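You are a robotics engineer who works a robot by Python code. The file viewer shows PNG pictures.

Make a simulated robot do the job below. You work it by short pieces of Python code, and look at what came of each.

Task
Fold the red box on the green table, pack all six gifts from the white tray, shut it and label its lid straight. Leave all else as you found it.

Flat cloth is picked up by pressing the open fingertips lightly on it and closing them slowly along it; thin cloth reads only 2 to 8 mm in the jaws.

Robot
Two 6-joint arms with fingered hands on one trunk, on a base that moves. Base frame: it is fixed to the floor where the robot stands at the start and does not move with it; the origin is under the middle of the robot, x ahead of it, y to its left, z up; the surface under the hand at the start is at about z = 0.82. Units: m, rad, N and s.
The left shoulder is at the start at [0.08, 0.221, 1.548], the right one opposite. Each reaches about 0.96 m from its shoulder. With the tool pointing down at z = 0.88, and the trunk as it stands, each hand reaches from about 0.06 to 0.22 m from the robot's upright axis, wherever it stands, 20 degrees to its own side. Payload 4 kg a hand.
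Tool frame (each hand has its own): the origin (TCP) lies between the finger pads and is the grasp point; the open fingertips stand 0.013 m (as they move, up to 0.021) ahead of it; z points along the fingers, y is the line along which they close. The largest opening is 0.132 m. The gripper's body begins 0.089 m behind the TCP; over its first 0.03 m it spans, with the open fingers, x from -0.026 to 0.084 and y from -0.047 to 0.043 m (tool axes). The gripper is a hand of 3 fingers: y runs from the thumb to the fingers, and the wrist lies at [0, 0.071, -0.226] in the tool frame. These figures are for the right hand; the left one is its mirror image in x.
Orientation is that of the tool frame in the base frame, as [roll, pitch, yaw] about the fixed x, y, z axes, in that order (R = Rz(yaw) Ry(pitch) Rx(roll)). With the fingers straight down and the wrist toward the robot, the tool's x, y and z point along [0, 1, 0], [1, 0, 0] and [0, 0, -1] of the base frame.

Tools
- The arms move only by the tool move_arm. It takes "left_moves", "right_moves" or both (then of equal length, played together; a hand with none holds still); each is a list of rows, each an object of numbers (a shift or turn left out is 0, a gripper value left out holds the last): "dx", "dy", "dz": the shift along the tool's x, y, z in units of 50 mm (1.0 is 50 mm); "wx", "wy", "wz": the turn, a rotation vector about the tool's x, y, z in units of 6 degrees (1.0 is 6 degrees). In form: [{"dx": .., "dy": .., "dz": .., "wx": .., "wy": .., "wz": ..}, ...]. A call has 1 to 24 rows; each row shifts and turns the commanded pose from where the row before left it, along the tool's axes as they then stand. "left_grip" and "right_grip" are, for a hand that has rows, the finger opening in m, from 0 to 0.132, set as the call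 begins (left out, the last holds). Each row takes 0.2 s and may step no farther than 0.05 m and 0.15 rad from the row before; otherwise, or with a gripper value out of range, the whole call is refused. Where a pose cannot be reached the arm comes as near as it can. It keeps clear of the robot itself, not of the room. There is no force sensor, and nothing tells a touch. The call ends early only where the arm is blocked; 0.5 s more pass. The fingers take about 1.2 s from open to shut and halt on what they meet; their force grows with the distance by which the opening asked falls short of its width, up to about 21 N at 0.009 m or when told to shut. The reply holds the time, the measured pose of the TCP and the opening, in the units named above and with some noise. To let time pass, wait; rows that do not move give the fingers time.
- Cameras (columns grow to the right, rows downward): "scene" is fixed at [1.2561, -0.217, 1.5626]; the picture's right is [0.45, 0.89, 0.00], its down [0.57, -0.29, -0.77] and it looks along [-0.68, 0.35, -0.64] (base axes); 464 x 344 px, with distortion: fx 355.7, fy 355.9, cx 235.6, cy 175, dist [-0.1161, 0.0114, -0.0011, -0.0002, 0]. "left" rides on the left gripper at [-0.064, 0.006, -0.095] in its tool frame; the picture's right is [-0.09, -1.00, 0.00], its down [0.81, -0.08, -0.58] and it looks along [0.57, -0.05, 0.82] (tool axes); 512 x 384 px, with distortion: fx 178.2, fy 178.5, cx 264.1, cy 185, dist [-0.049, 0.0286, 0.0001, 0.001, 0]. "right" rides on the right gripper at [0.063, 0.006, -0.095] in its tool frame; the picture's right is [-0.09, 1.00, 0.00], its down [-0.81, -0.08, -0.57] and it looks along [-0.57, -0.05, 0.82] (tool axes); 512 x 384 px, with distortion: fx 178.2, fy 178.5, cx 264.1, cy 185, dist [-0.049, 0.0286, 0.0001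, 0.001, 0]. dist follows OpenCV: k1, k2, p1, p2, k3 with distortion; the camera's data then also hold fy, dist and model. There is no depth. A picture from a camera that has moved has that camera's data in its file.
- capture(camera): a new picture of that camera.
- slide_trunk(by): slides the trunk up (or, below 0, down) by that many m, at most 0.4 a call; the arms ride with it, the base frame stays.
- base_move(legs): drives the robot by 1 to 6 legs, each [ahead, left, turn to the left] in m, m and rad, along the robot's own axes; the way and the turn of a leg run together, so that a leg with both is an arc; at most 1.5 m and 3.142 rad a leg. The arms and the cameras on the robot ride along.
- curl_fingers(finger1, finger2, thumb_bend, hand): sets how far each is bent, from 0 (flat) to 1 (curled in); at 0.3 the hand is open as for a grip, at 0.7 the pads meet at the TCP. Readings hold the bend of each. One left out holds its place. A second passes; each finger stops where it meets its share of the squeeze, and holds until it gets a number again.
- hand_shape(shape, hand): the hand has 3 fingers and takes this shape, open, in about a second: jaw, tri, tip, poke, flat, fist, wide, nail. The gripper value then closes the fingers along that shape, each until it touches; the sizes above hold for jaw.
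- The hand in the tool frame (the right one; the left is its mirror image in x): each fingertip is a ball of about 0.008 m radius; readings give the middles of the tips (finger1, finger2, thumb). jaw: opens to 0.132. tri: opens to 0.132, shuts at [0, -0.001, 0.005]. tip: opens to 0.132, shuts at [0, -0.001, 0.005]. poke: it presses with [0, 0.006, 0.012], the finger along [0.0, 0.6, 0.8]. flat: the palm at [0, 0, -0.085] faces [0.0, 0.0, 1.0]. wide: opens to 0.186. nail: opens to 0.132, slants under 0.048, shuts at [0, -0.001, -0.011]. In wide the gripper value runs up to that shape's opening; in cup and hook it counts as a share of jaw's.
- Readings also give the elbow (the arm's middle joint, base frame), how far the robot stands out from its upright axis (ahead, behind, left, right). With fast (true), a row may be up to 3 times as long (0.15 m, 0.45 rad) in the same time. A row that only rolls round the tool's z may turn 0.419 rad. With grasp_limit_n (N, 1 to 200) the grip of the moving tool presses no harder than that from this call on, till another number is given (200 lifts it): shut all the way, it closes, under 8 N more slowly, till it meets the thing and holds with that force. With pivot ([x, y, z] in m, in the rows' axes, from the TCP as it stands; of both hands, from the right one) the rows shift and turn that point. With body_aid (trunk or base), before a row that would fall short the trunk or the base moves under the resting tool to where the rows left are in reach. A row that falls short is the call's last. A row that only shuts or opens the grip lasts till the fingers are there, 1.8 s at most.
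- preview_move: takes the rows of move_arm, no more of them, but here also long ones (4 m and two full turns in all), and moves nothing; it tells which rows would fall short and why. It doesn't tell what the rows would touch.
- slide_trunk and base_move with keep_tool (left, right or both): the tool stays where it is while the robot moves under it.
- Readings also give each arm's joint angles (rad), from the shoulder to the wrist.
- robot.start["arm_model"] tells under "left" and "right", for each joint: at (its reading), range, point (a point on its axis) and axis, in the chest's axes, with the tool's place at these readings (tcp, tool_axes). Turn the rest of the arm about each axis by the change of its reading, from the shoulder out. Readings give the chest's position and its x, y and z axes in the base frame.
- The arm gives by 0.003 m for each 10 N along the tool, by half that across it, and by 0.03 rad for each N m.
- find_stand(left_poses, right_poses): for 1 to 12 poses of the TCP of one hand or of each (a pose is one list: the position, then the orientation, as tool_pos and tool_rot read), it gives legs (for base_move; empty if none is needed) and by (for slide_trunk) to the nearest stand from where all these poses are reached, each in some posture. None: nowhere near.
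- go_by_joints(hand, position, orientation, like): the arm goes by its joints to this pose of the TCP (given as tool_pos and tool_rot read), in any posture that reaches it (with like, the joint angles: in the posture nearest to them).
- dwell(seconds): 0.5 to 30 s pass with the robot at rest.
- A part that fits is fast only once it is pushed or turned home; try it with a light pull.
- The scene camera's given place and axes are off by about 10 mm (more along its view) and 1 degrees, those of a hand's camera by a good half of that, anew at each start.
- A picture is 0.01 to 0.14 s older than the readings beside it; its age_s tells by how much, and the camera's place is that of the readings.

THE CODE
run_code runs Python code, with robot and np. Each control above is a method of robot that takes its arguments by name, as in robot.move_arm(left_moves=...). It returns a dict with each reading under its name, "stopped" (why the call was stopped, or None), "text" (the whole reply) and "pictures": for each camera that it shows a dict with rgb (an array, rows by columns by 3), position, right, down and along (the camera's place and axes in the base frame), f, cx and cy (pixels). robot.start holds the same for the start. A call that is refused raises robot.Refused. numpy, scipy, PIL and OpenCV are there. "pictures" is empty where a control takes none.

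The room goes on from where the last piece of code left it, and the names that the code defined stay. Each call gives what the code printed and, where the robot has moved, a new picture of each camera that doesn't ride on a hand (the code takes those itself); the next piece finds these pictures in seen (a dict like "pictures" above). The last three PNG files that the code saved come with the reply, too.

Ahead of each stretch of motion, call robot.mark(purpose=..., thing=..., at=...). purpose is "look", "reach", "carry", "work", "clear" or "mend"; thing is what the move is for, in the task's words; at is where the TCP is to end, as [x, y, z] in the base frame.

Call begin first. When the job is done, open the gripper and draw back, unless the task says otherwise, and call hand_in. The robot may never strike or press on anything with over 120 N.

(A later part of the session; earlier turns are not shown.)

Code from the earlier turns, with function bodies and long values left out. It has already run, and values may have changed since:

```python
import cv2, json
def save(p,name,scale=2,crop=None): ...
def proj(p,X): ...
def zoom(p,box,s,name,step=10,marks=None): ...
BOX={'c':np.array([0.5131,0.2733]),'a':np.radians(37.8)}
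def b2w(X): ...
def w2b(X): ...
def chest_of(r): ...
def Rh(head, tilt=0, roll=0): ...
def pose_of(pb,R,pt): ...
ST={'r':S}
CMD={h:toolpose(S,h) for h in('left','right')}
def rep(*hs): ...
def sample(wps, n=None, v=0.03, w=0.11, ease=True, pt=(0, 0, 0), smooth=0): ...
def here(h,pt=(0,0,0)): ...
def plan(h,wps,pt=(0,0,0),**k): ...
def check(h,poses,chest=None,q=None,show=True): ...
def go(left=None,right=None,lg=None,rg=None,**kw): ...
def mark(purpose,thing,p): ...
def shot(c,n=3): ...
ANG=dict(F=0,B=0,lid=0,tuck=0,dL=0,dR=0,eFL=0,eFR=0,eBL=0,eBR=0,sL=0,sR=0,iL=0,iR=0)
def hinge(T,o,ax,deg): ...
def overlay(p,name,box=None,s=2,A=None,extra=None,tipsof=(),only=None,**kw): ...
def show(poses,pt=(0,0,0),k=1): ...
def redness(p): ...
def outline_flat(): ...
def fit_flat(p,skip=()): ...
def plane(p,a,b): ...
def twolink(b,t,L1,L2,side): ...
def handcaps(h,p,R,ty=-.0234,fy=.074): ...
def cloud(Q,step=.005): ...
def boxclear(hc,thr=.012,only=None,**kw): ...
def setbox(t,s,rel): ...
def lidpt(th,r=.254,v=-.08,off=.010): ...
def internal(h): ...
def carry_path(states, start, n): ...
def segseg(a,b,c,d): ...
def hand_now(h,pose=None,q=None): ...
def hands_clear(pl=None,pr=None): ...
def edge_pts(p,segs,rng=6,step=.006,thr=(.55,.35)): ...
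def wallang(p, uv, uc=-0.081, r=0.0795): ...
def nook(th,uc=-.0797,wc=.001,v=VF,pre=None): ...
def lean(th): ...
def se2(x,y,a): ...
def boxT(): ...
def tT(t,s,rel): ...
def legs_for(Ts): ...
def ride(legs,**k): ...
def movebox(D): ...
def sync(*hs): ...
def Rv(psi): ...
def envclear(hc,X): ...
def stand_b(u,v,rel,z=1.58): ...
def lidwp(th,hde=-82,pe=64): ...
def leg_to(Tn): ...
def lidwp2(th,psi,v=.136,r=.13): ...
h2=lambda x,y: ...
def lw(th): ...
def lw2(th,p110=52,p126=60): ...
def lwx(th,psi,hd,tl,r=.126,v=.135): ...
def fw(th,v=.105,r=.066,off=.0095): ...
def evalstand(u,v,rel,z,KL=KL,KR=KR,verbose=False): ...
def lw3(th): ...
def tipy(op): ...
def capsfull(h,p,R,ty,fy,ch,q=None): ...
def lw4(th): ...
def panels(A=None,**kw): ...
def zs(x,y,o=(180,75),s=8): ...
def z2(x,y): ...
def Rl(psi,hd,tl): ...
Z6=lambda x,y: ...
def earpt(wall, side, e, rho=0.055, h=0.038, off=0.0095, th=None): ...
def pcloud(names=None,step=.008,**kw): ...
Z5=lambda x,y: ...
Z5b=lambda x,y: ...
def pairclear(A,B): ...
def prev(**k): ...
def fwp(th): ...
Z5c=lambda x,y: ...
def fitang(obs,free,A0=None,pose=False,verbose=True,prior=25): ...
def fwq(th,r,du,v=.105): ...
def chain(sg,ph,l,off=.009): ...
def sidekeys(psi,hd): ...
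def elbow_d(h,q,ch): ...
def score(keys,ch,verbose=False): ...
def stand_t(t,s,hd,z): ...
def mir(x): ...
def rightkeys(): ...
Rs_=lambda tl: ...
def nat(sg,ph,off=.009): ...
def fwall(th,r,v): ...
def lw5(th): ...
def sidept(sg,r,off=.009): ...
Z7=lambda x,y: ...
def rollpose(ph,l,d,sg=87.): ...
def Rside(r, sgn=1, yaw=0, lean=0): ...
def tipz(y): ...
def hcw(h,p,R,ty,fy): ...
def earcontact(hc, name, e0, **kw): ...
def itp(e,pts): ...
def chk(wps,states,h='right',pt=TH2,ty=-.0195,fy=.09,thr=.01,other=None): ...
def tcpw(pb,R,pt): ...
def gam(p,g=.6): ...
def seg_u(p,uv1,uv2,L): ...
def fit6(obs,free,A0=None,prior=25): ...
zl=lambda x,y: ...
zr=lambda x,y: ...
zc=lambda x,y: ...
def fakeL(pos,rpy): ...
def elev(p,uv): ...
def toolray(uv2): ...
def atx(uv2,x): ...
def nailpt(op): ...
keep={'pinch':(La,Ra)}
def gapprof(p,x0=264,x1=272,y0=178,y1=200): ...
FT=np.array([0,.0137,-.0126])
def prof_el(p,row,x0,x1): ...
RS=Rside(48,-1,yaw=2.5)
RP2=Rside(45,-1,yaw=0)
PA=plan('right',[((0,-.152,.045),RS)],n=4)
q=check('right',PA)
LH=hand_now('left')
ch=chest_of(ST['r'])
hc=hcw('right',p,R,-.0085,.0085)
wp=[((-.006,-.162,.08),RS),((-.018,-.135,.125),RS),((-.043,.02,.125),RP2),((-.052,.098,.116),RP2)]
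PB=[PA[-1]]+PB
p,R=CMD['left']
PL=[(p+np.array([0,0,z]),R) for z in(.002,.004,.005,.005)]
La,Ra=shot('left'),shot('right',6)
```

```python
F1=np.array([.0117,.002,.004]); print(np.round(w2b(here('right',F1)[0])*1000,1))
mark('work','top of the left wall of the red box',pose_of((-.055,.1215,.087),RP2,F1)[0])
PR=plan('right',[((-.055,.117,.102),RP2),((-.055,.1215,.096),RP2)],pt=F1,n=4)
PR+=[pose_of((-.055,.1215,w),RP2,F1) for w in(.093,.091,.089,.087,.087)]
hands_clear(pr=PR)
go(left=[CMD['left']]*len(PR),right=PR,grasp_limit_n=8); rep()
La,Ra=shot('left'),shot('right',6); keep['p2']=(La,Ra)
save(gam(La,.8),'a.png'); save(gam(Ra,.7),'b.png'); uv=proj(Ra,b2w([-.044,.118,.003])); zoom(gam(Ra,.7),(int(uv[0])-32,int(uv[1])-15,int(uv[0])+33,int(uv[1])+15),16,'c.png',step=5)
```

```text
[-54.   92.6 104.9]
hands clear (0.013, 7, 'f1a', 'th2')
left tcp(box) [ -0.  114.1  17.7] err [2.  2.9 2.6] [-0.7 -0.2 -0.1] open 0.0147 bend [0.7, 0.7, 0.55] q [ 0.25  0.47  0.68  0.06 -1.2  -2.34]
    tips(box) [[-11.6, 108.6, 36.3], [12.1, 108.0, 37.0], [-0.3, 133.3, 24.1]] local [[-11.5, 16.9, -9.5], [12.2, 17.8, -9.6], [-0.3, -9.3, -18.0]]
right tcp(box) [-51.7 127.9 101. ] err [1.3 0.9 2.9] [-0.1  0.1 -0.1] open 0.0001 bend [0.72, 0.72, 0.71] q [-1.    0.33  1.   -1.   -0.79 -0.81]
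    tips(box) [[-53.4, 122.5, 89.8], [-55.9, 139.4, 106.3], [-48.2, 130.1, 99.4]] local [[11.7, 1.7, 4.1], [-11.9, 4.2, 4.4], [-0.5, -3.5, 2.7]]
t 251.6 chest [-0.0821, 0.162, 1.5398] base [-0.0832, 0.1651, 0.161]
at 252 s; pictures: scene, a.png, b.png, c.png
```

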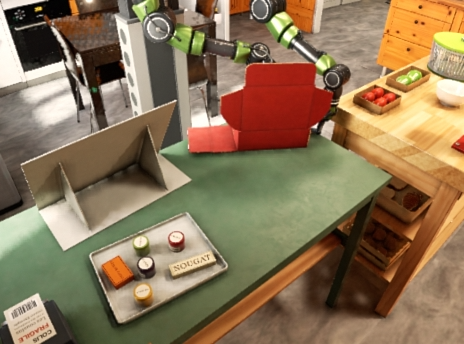

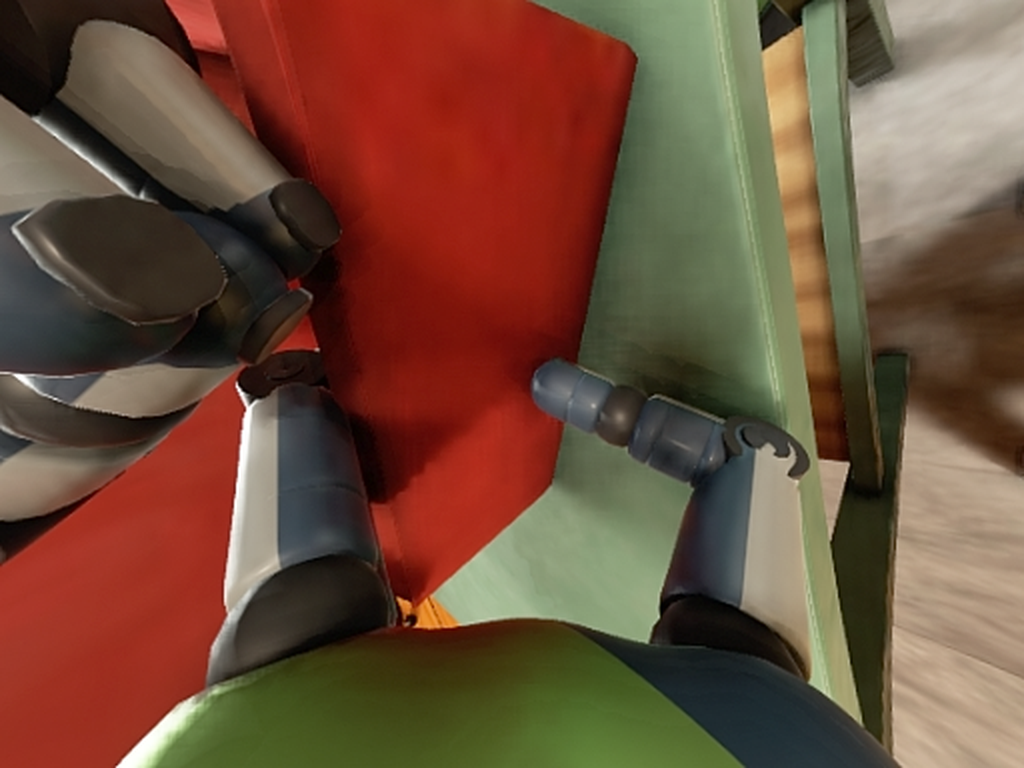

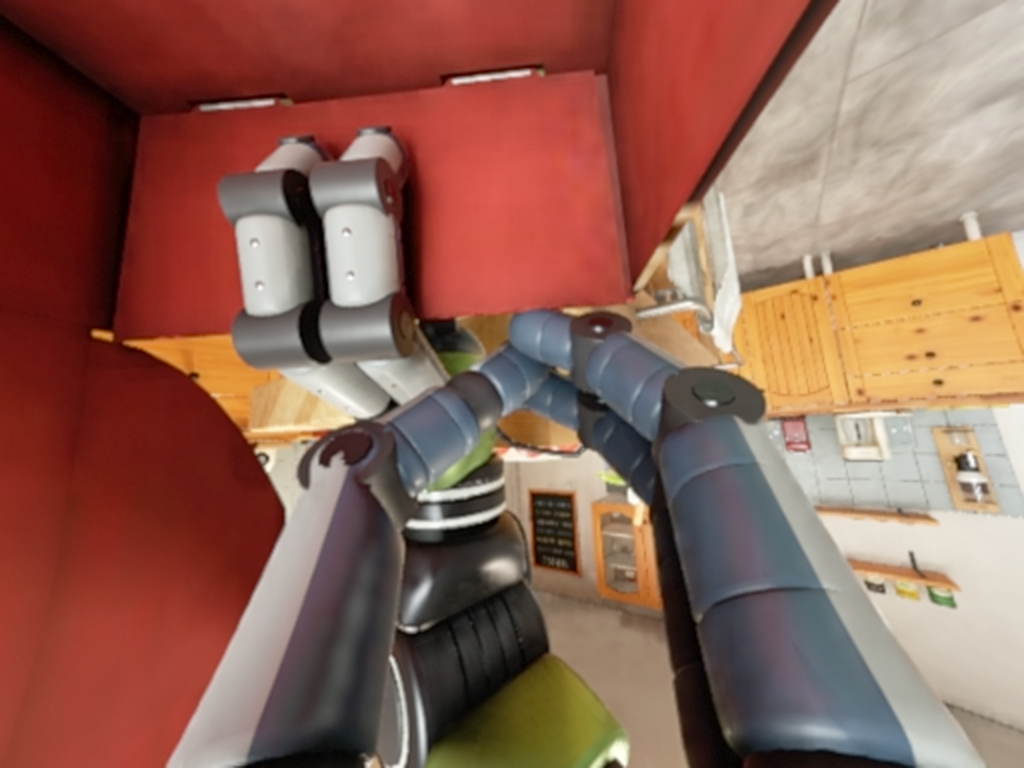

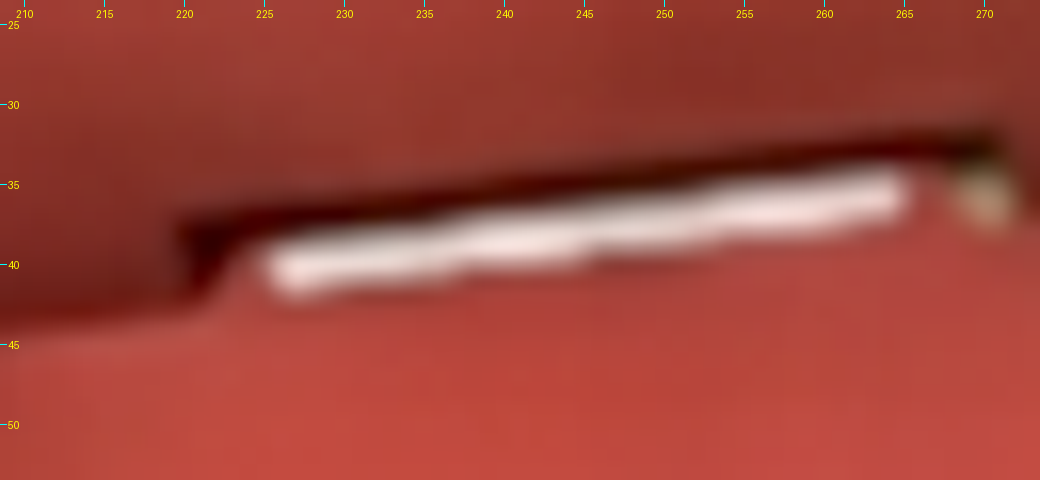

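```python
def tabview(p,name,side=1,u=-.044):
    uv=proj(p,b2w([u,side*.118,.003])); zoom(gam(p,.7),(int(uv[0])-32,int(uv[1])-15,int(uv[0])+33,int(uv[1])+15),16,name,step=5)
PR=[pose_of((-.055,.1205,w),RP2,F1) for w in(.085,.083,.082,.082)]
go(right=PR); rep()
La,Ra=shot('left'),shot('right',6); keep['p3']=(La,Ra)
save(gam(La,.8),'a.png'); save(gam(Ra,.7),'b.png'); tabview(Ra,'c.png')
```

```text
left tcp(box) [ -0.1 113.8  17.8] err [1.9 2.7 2.7] [-0.6 -0.2  0.1] open 0.0147 bend [0.7, 0.7, 0.54] q [ 0.25  0.47  0.68  0.06 -1.2  -2.34]
    tips(box) [[-11.6, 108.3, 36.3], [12.1, 107.8, 37.1], [-0.4, 133.0, 24.3]] local [[-11.5, 16.9, -9.5], [12.2, 17.8, -9.6], [-0.3, -9.3, -18.0]]
right tcp(box) [-53.  128.5  99.9] err [0.  2.5 6.8] [ 0.2 -0.1 -0.1] open 0.0001 bend [0.73, 0.72, 0.7] q [-1.    0.33  1.   -1.01 -0.79 -0.8 ]
    tips(box) [[-54.7, 123.1, 88.7], [-57.2, 140.0, 105.2], [-49.5, 130.7, 98.4]] local [[11.7, 1.7, 4.1], [-11.9, 4.2, 4.4], [-0.5, -3.5, 2.7]]
t 252.5 chest [-0.0826, 0.1616, 1.5398] base [-0.0832, 0.1651, 0.161]
at 253 s; pictures: scene, a.png, b.png, c.png
```

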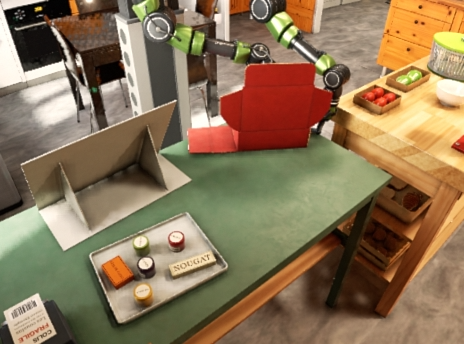

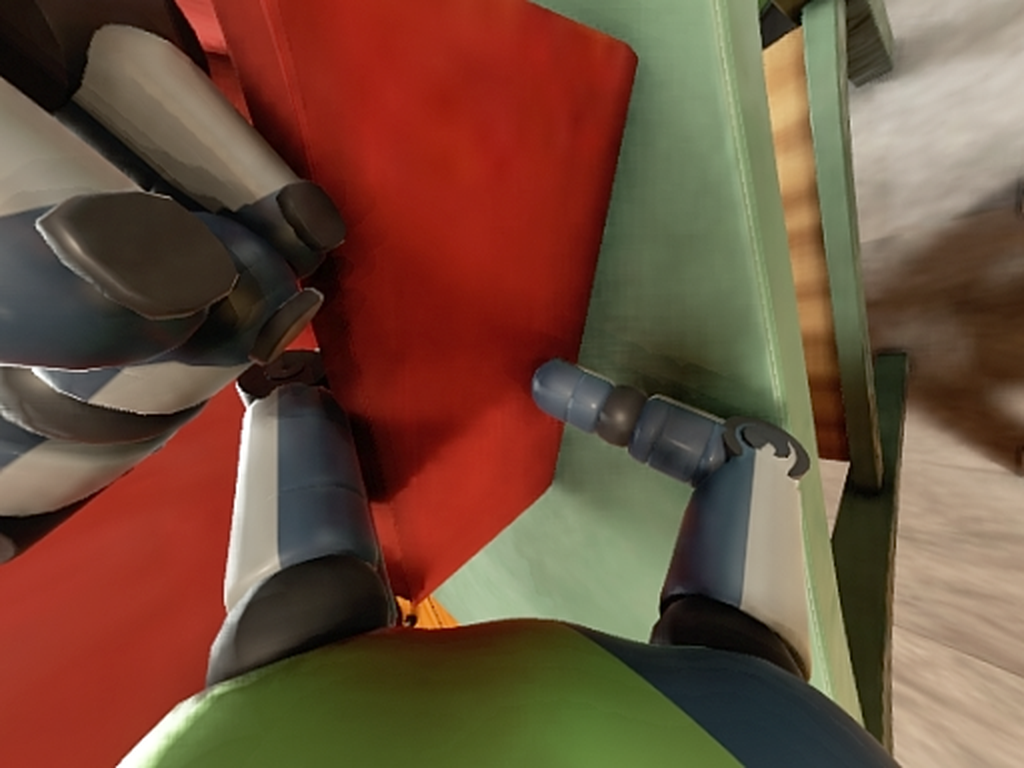

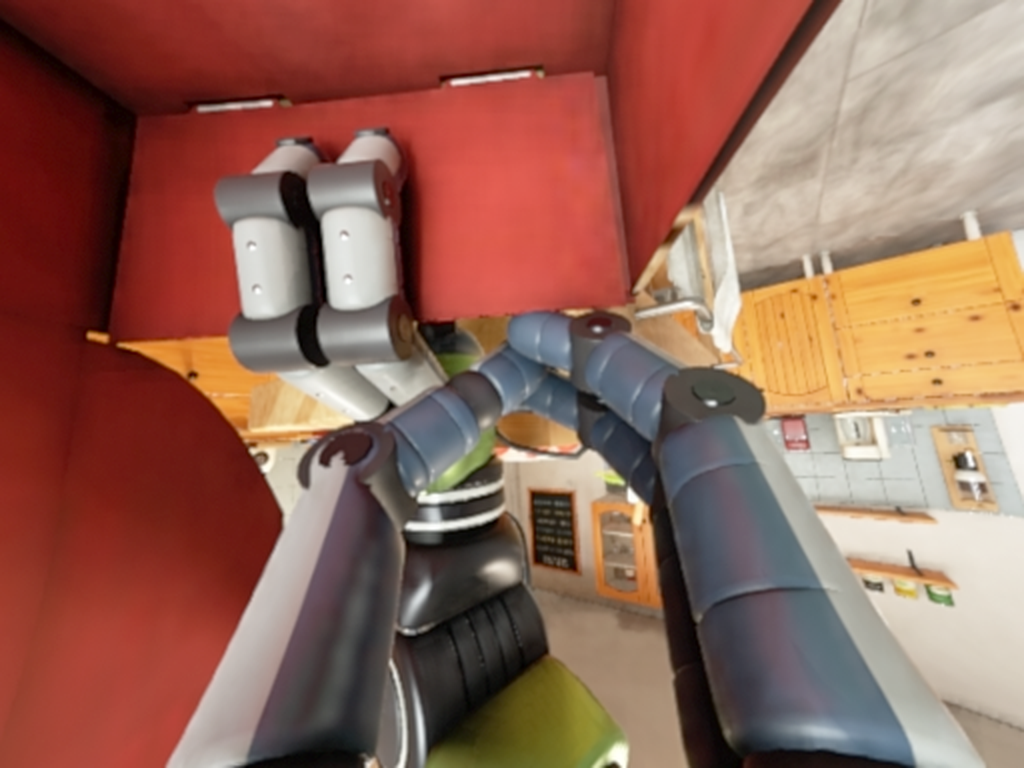

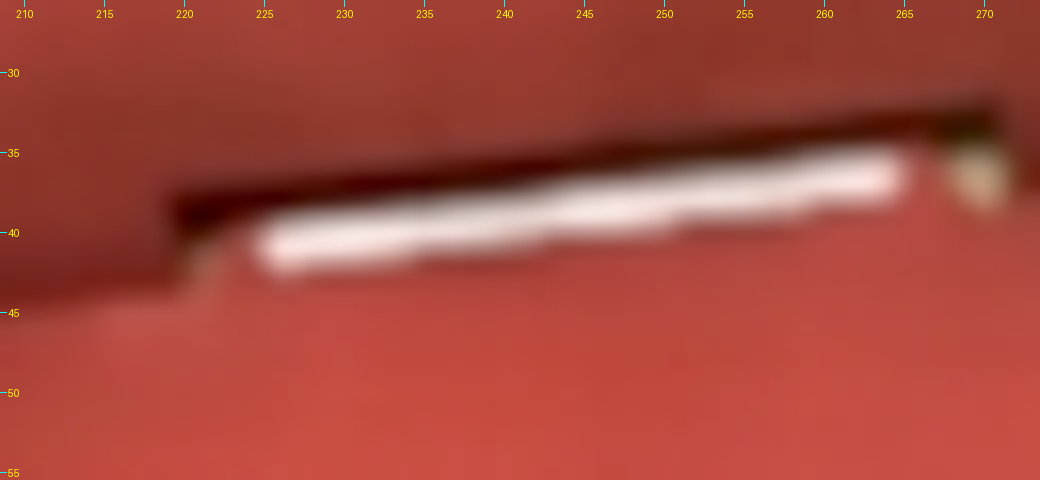

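```python
def tabprof(p,side=1,u=-.044):
    # brightness across the tab, averaged along it, against v on the base's top plane
    vs=np.arange(.108,.130,.0005); out=[]
    for v in vs:
        uv=proj(p,b2w([[x,side*v,.003] for x in np.linspace(u-.007,u+.007,15)])).astype(np.float32); out.append(cv2.remap(p['rgb'].astype(np.float32),uv[None,:,0],uv[None,:,1],cv2.INTER_CUBIC)[0].mean(0))
    o=np.array(out); i=o[:,1].argmax(); j=o[:i,0].argmin(); hi=(o[i,1]+o[j,1])/2; lo=(o[max(0,j-6),0]+o[j,0])/2
    a=np.interp(-lo,-o[max(0,j-6):j+1,0],vs[max(0,j-6):j+1]); b=np.interp(hi,o[j:i+1,1],vs[j:i+1]); c=np.interp(-hi,-o[i:i+9,1],vs[i:i+9])
    print('slot edge %.2f  strip %.2f mm  white %.2f mm  darkest %d whitest %d'%(a*1000,(b-a)*1000,(c-b)*1000,o[j,0],o[i,1]))
for k in('look','p2','p3'): tabprof(keep[k][1])
PR=[pose_of((-.055,.1215,w),RP2,F1) for w in(.086,.089,.0905,.0905,.0905,.0905,.0905)]
f0=w2b(here('left',FT)[0]); PL=plan('left',[(f0+[0,.001,.002],Rh(-90,41.5))],pt=FT,n=4)
go(left=PL,right=PR,grasp_limit_n=3); rep()
La,Ra=shot('left'),shot('right',6); keep['p4']=(La,Ra)
save(gam(La,.8),'a.png'); save(gam(Ra,.7),'b.png'); tabview(Ra,'c.png'); tabprof(Ra)
```

```text
slot edge 114.55  strip 2.17 mm  white 2.71 mm  darkest 56 whitest 161
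slot edge 114.61  strip 1.86 mm  white 1.92 mm  darkest 36 whitest 198
slot edge 113.65  strip 1.93 mm  white 1.90 mm  darkest 37 whitest 210
left tcp(box) [ -0.8 114.3  17.9] err [1.2 1.5 0.8] [-1.3 -0.2  0.2] open 0.0147 bend [0.7, 0.7, 0.53] q [ 0.24  0.44  0.74  0.04 -1.21 -2.32]
    tips(box) [[-12.3, 108.3, 36.3], [11.2, 108.0, 37.3], [-0.8, 133.3, 20.4]] local [[-11.5, 16.9, -9.5], [12.0, 17.8, -9.9], [0.0, -12.2, -14.7]]
right tcp(box) [-51.  126.9 101.3] err [ 2.  -0.1 -0.3] [-0.2  0.1 -0.1] open 0.0001 bend [0.72, 0.71, 0.7] q [-1.    0.32  1.02 -0.99 -0.8  -0.82]
    tips(box) [[-54.1, 122.7, 88.4], [-55.5, 139.0, 106.6], [-46.8, 128.0, 98.0]] local [[12.0, 3.1, 6.2], [-12.3, 4.6, 4.8], [1.5, -4.2, 3.2]]
t 254.5 chest [-0.0802, 0.1643, 1.5397] base [-0.0832, 0.1651, 0.161]
slot edge 113.70  strip 1.88 mm  white 1.96 mm  darkest 39 whitest 211
at 260 s; pictures: scene, a.png, b.png, c.png
```

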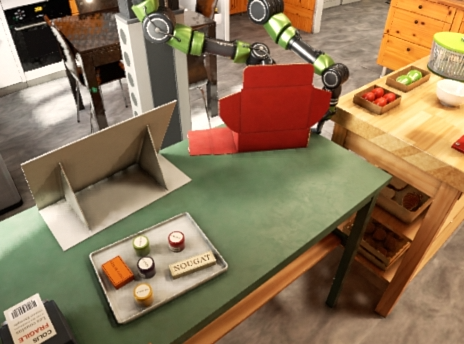

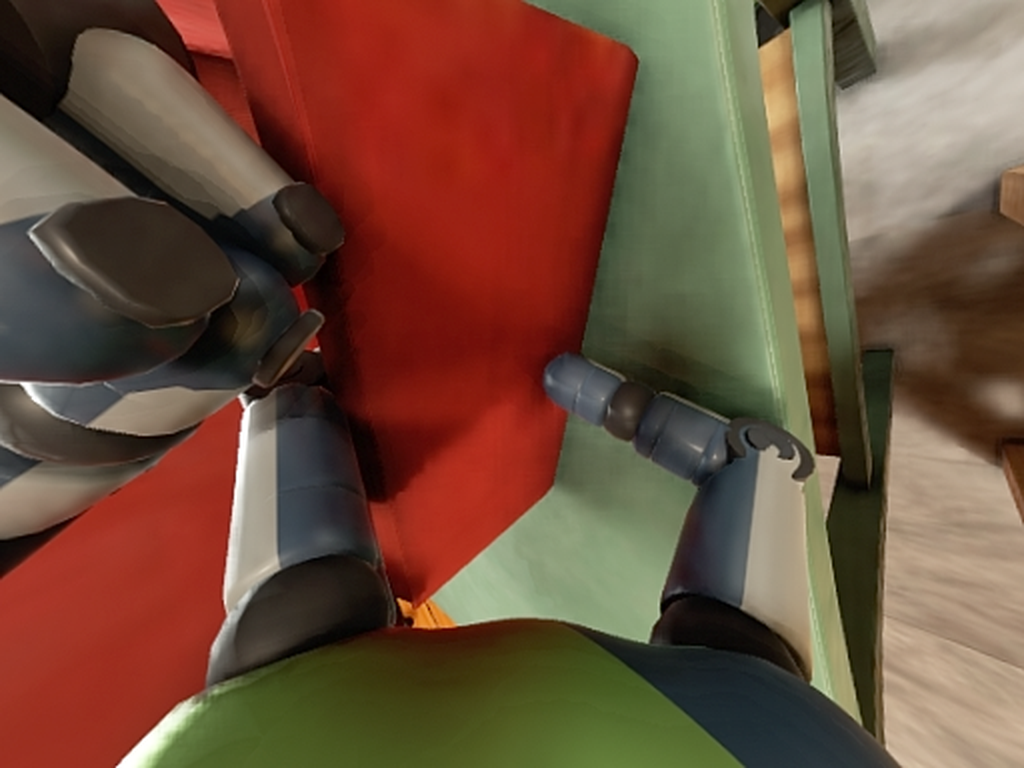

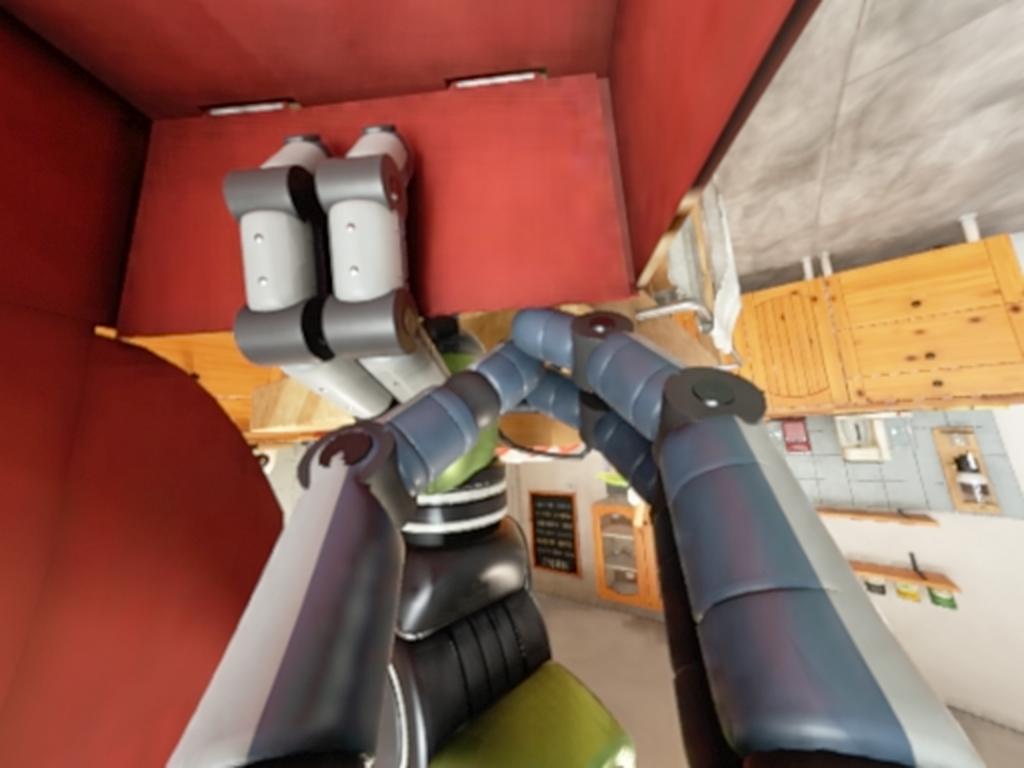

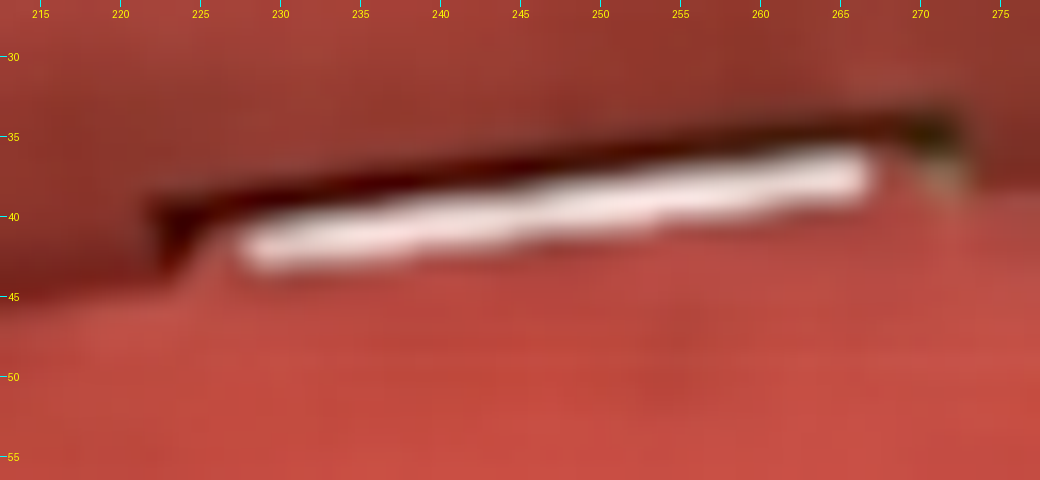

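```python
go(left=[CMD['left']]*4,lg=.019); rep()
La,Ra=shot('left'),shot('right',6); keep['p5']=(La,Ra)
save(gam(La,.8),'a.png'); save(gam(Ra,.7),'b.png'); tabview(Ra,'c.png')
try: tabprof(Ra)
except Exception as e: print(e)
```

```text
left tcp(box) [ -2.7 113.1  18.1] err [-0.7  0.3  1. ] [-1.4 -0.1 -0. ] open 0.0193 bend [0.68, 0.68, 0.51] q [ 0.24  0.44  0.74  0.04 -1.21 -2.32]
    tips(box) [[-14.5, 104.2, 39.5], [9.3, 105.2, 38.5], [-3.3, 133.8, 18.3]] local [[-11.8, 21.1, -9.6], [12.0, 19.7, -9.5], [-0.6, -15.0, -14.2]]
right tcp(box) [-51.1 127.1 101.1] err [ 1.9  0.2 -0.5] [-0.2  0.1 -0.1] open 0.0001 bend [0.72, 0.71, 0.7] q [-1.    0.32  1.02 -0.99 -0.8  -0.82]
    tips(box) [[-54.3, 123.0, 88.2], [-55.7, 139.2, 106.4], [-47.0, 128.3, 97.8]] local [[12.0, 3.1, 6.2], [-12.3, 4.6, 4.8], [1.5, -4.2, 3.2]]
t 263.6 chest [-0.0801, 0.1647, 1.5397] base [-0.0832, 0.1651, 0.161]
slot edge 110.96  strip 1.88 mm  white 1.85 mm  darkest 103 whitest 195
at 269 s; pictures: scene, a.png, b.png, c.png
```

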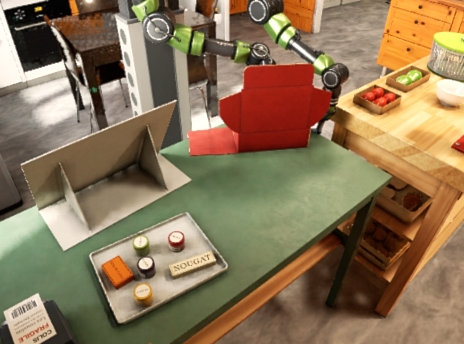

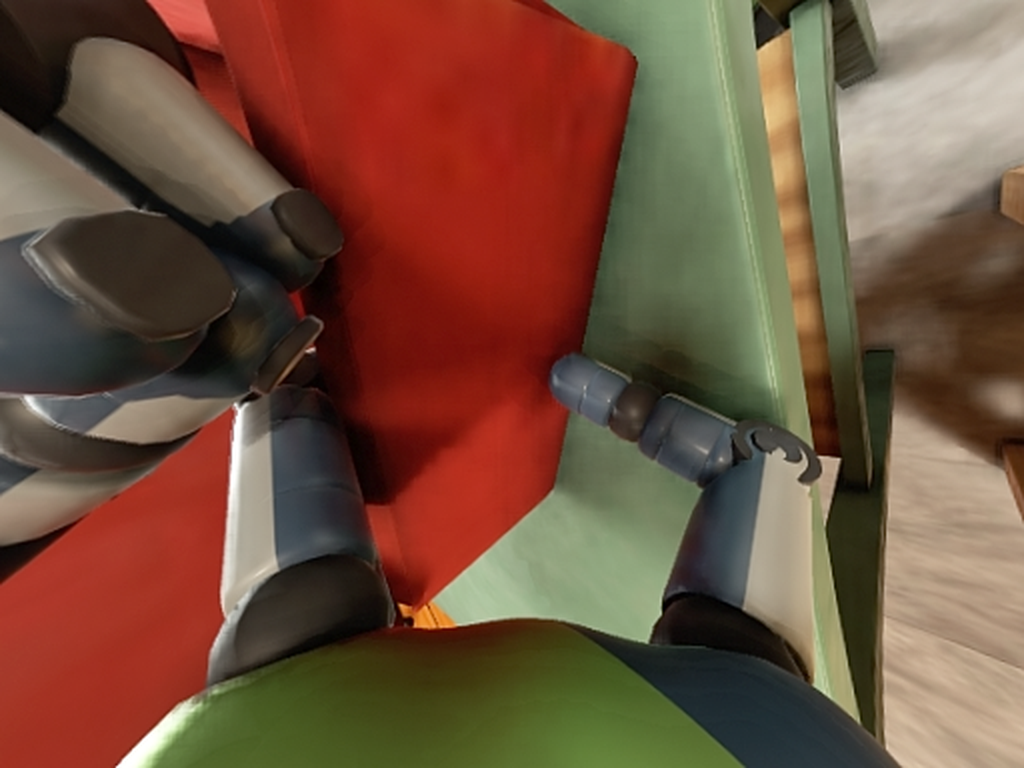

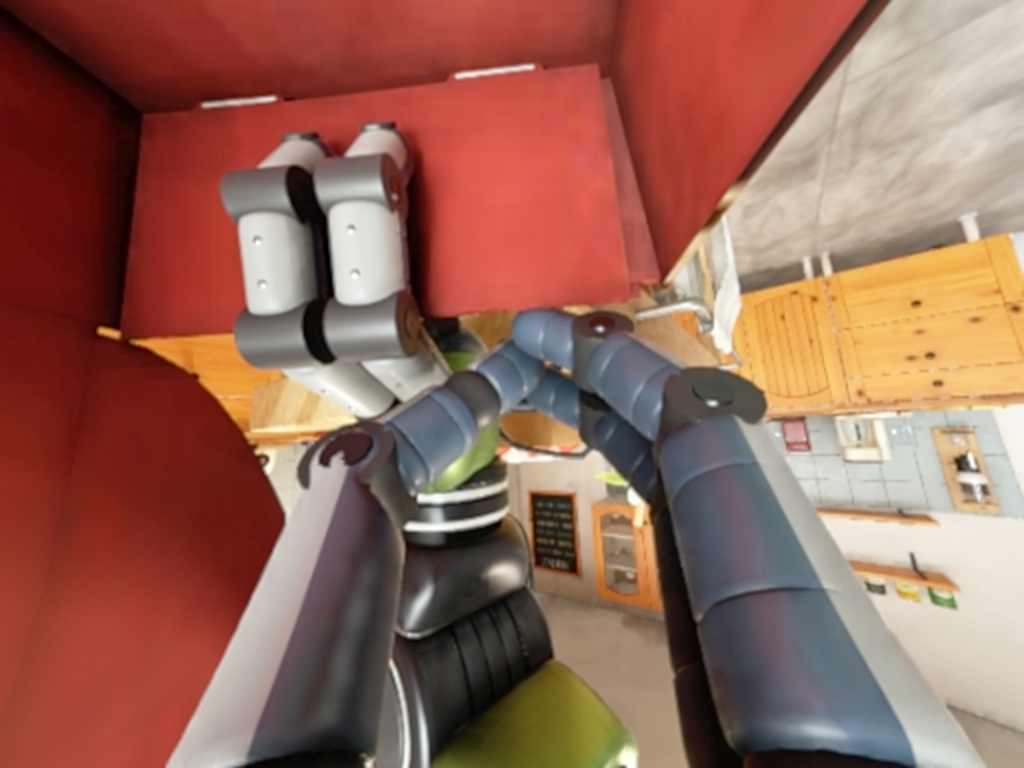

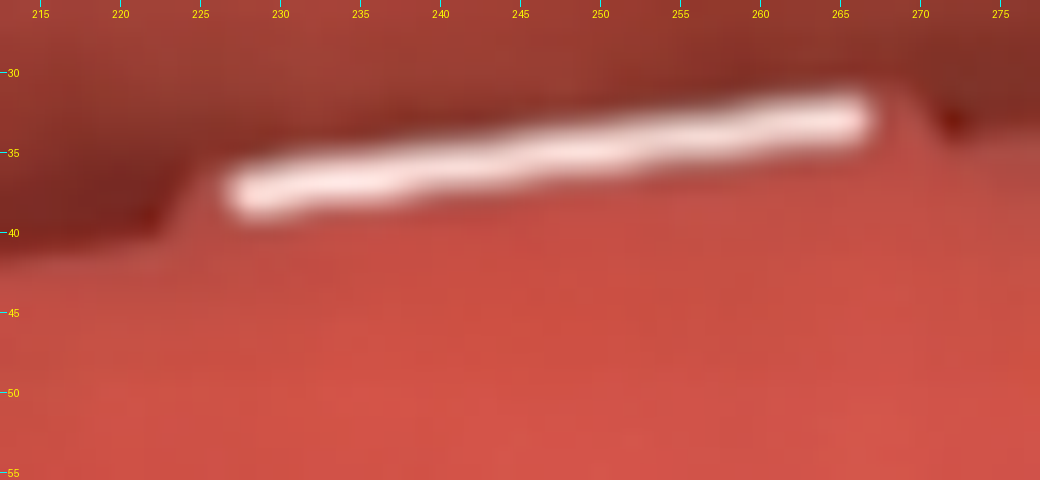

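```python
PR=[pose_of((-.055,.1212,w),RP2,F1) for w in(.089,.088,.088)]
go(right=PR)
go(left=[CMD['left']]*8,lg=0.0,grasp_limit_n=7.5); rep()
La,Ra=shot('left',1),shot('right',3); keep['p6']=(La,Ra)
save(gam(La,.8),'a.png'); save(gam(Ra,.7),'b.png'); tabview(Ra,'c.png')
try: tabprof(Ra)
except Exception as e: print(e)
```

```text
left tcp(box) [ -2.7 113.7  18.4] err [-0.8  0.8  1.3] [-1.2 -0.2  0.1] open 0.0155 bend [0.7, 0.7, 0.53] q [ 0.24  0.44  0.75  0.04 -1.21 -2.32]
    tips(box) [[-15.0, 107.5, 38.9], [8.6, 108.9, 37.7], [-2.7, 132.0, 19.1]] local [[-12.2, 18.4, -11.0], [11.4, 16.6, -10.9], [0.1, -13.0, -12.9]]
right tcp(box) [-51.9 126.7  99.5] err [1.1 0.1 0.4] [-0.3  0.  -0. ] open 0.0001 bend [0.72, 0.71, 0.7] q [-1.    0.32  1.02 -0.99 -0.8  -0.82]
    tips(box) [[-55.0, 122.6, 86.6], [-56.5, 138.9, 104.8], [-47.7, 127.9, 96.2]] local [[12.0, 3.1, 6.2], [-12.3, 4.6, 4.8], [1.5, -4.2, 3.2]]
t 274.2 chest [-0.0806, 0.1647, 1.5397] base [-0.0832, 0.1651, 0.161]
slot edge 114.26  strip 2.09 mm  white 2.02 mm  darkest 34 whitest 185
at 277 s; pictures: scene, a.png, b.png, c.png
```

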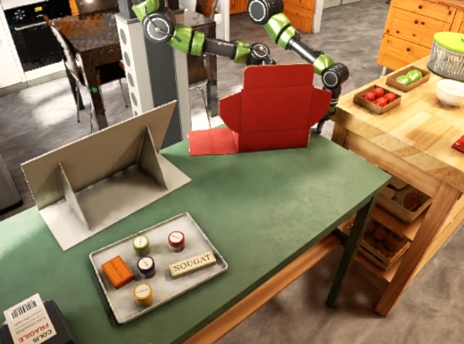

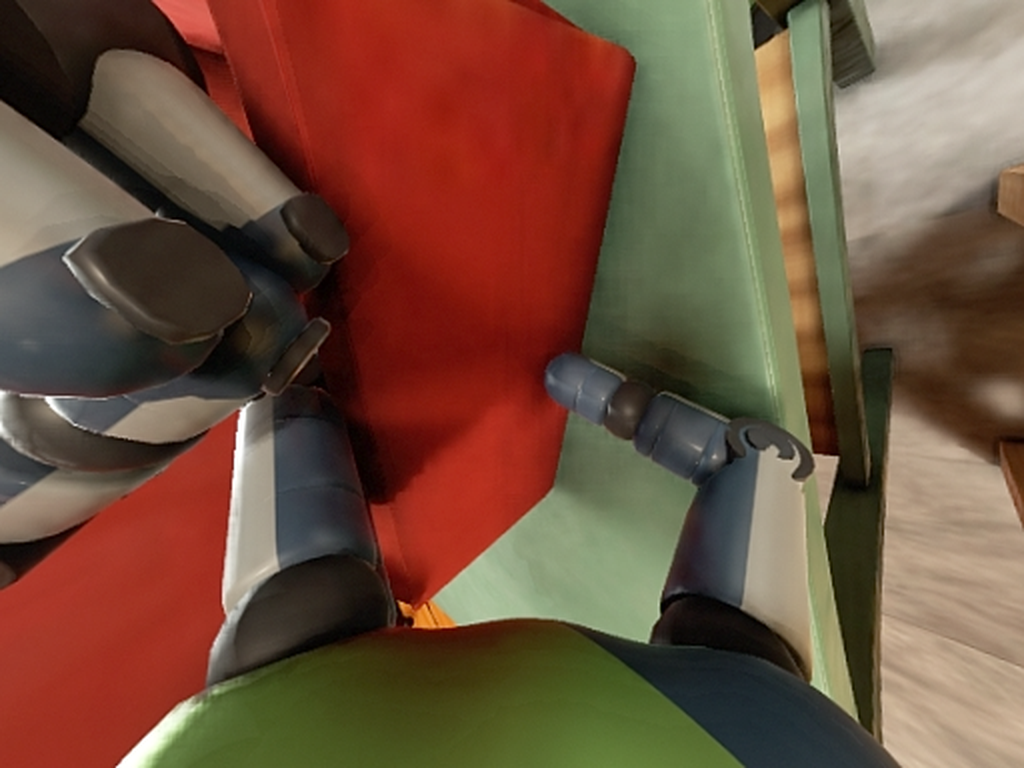

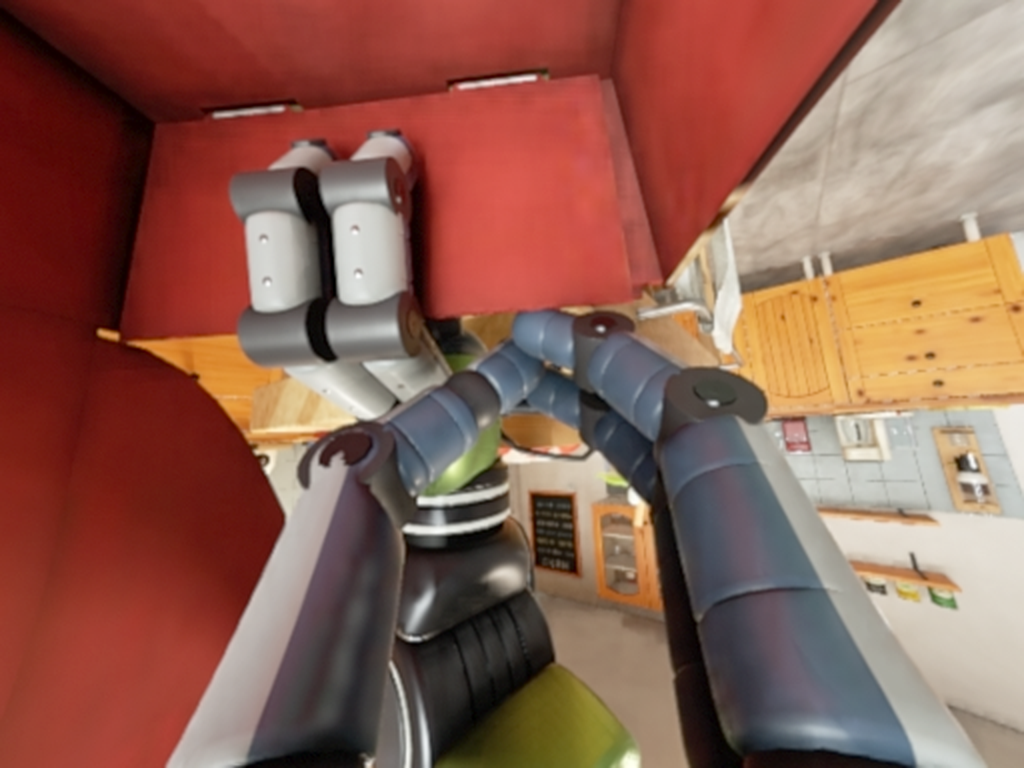

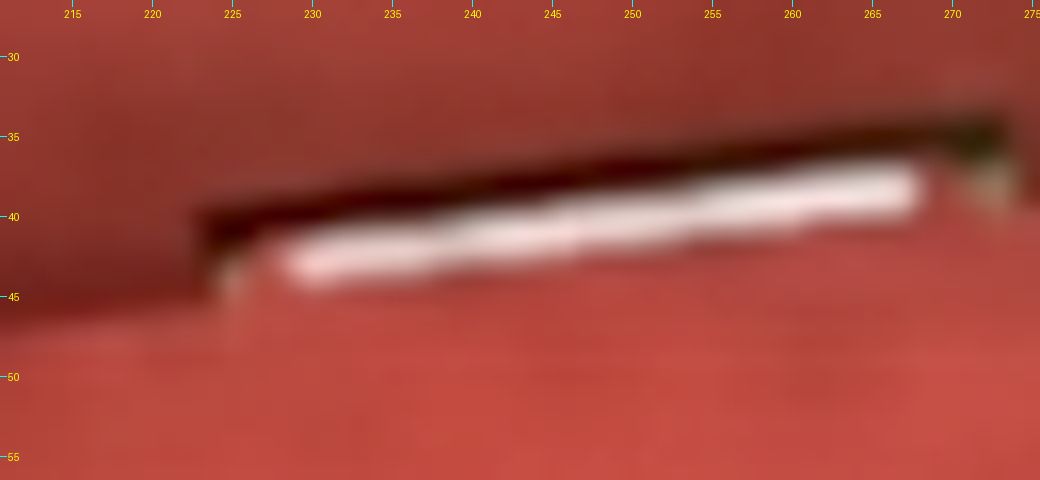

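```python
PR=[pose_of((-.055,v,w),RP2,F1) for v,w in((.1212,.093),(.119,.097),(.1155,.098),(.114,.096),(.114,.093),(.114,.090),(.114,.0875),(.114,.086),(.114,.086))]
go(right=PR); rep()
La,Ra=shot('left',1),shot('right',3); keep['p7']=(La,Ra)
save(gam(La,.8),'a.png'); save(gam(Ra,.7),'b.png'); tabview(Ra,'c.png')
try: tabprof(Ra)
except Exception as e: print(e)
```

```text
left tcp(box) [ -2.8 114.7  18.4] err [-0.8  1.9  1.3] [-1.2 -0.2  0.1] open 0.0156 bend [0.7, 0.7, 0.53] q [ 0.24  0.44  0.74  0.04 -1.21 -2.32]
    tips(box) [[-14.8, 109.9, 38.5], [8.5, 109.9, 37.7], [-2.7, 133.0, 19.1]] local [[-11.9, 17.1, -11.6], [11.4, 16.6, -10.9], [0.1, -13.0, -12.9]]
right tcp(box) [-52.2 121.6 103.2] err [0.8 2.1 6.1] [ 0.3  0.1 -0.1] open 0.0001 bend [0.73, 0.71, 0.7] q [-1.    0.3   1.06 -0.99 -0.8  -0.83]
    tips(box) [[-53.7, 116.0, 91.6], [-56.8, 133.6, 108.6], [-48.0, 122.8, 99.9]] local [[12.2, 1.5, 4.2], [-12.3, 4.6, 4.8], [1.5, -4.2, 3.2]]
t 280.8 chest [-0.0811, 0.1635, 1.5395] base [-0.0832, 0.1651, 0.161]
slot edge 114.23  strip 1.90 mm  white 2.22 mm  darkest 39 whitest 179
at 281 s; pictures: scene, a.png, b.png, c.png
```

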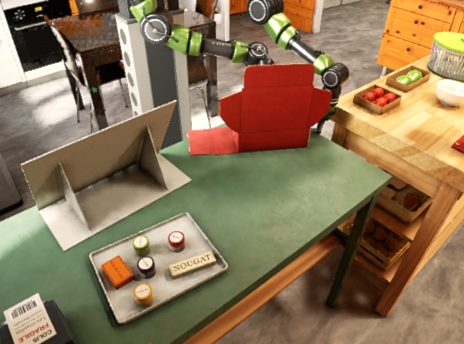

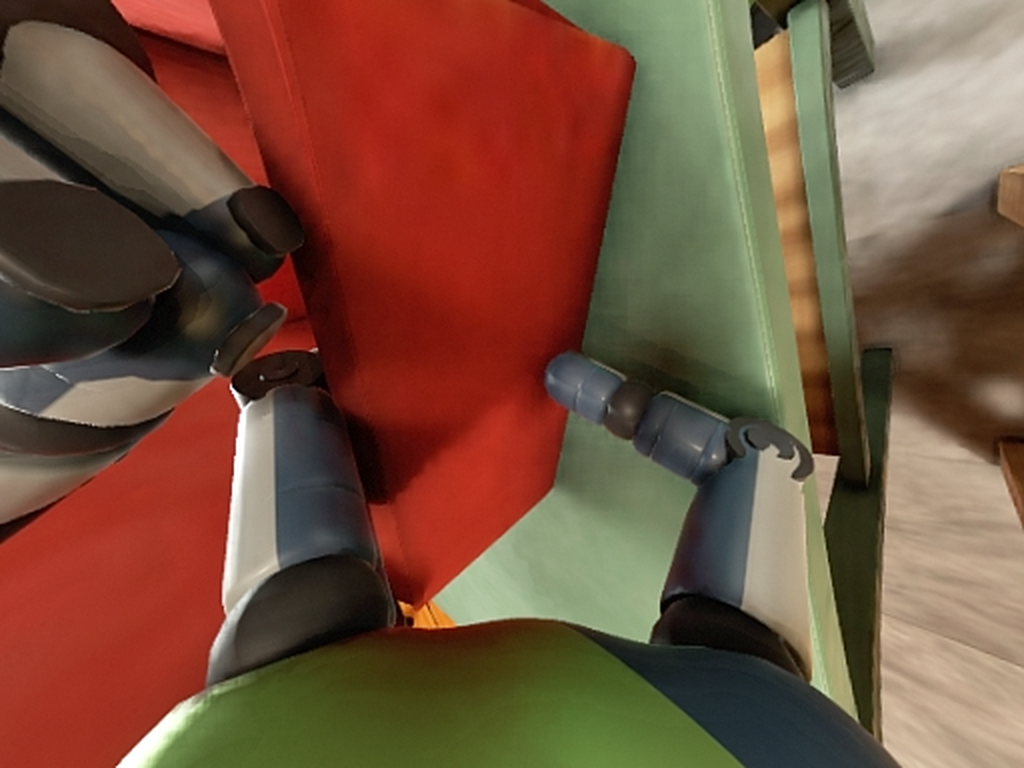

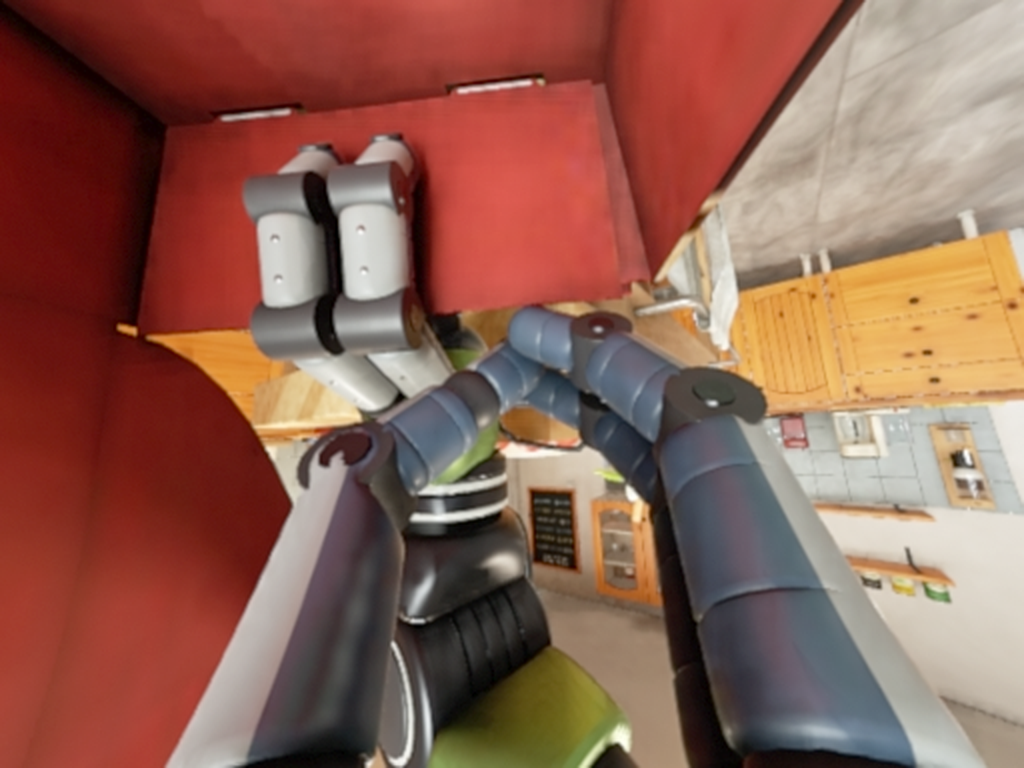

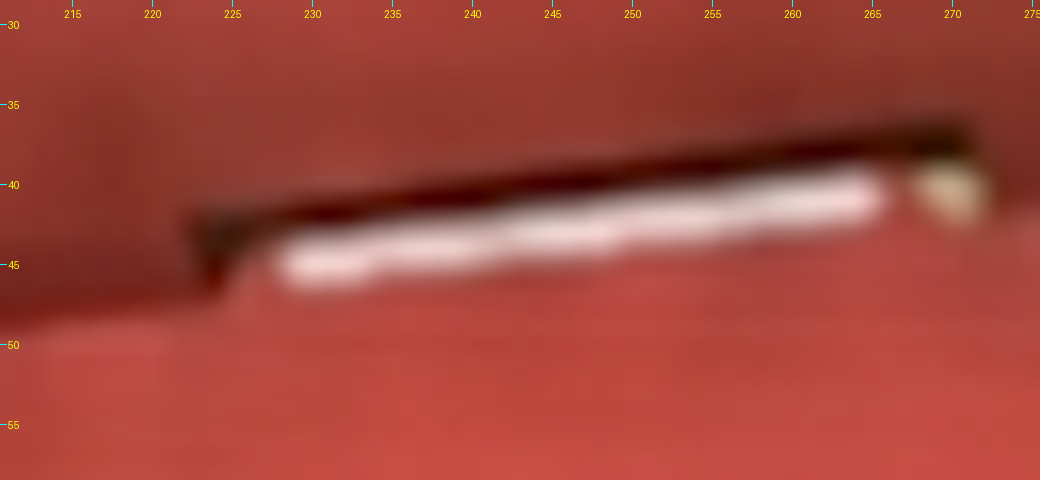

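```python
PR=[pose_of((-.055,.114,w),RP2,F1) for w in(.090,.093,.094,.094,.094)]
go(left=[CMD['left']]*5,right=PR,lg=.019)
Ra=shot('right',2); tabprof(Ra); rep()
PR=[pose_of((-.055,.114,w),RP2,F1) for w in(.092,.090,.0895)]
go(right=PR); rep('right')
La,Ra=shot('left',1),shot('right',2); keep['p8']=(La,Ra); tabprof(Ra)
save(gam(La,.8),'a.png'); save(gam(Ra,.7),'b.png'); tabview(Ra,'c.png')
```

```text
slot edge 110.42  strip 1.96 mm  white 1.95 mm  darkest 106 whitest 195
left tcp(box) [ -0.8 112.5  18.4] err [ 1.2 -0.3  1.3] [-1.4 -0.3  0. ] open 0.0192 bend [0.68, 0.68, 0.52] q [ 0.25  0.44  0.75  0.04 -1.21 -2.33]
    tips(box) [[-13.0, 105.4, 40.0], [11.3, 104.7, 39.9], [-0.7, 132.8, 17.1]] local [[-12.1, 20.0, -11.0], [12.2, 20.3, -10.4], [0.1, -15.7, -12.8]]
right tcp(box) [-52.3 121.6 103.8] err [ 0.7  2.2 -1.3] [-0.1 -0.  -0.2] open 0.0001 bend [0.72, 0.71, 0.7] q [-1.    0.29  1.07 -0.97 -0.81 -0.85]
    tips(box) [[-55.0, 116.7, 92.5], [-56.9, 133.7, 109.1], [-48.1, 122.8, 100.5]] local [[11.5, 2.7, 4.5], [-12.3, 4.6, 4.8], [1.5, -4.2, 3.2]]
t 282.1 chest [-0.0811, 0.1643, 1.5399] base [-0.0832, 0.1651, 0.161]
right tcp(box) [-52.5 122.  103.3] err [0.5 2.5 2.7] [0.1 0.  0. ] open 0.0001 bend [0.72, 0.71, 0.7] q [-1.    0.3   1.06 -0.98 -0.8  -0.84]
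    tips(box) [[-54.9, 116.6, 91.8], [-57.1, 134.0, 108.6], [-48.3, 123.2, 100.0]] local [[11.9, 2.4, 4.3], [-12.3, 4.6, 4.8], [1.5, -4.2, 3.2]]
t 284.8 chest [-0.081, 0.1631, 1.5402] base [-0.0832, 0.1651, 0.161]
slot edge 112.77  strip 1.98 mm  white 1.97 mm  darkest 104 whitest 200
at 285 s; pictures: scene, a.png, b.png, c.png
```

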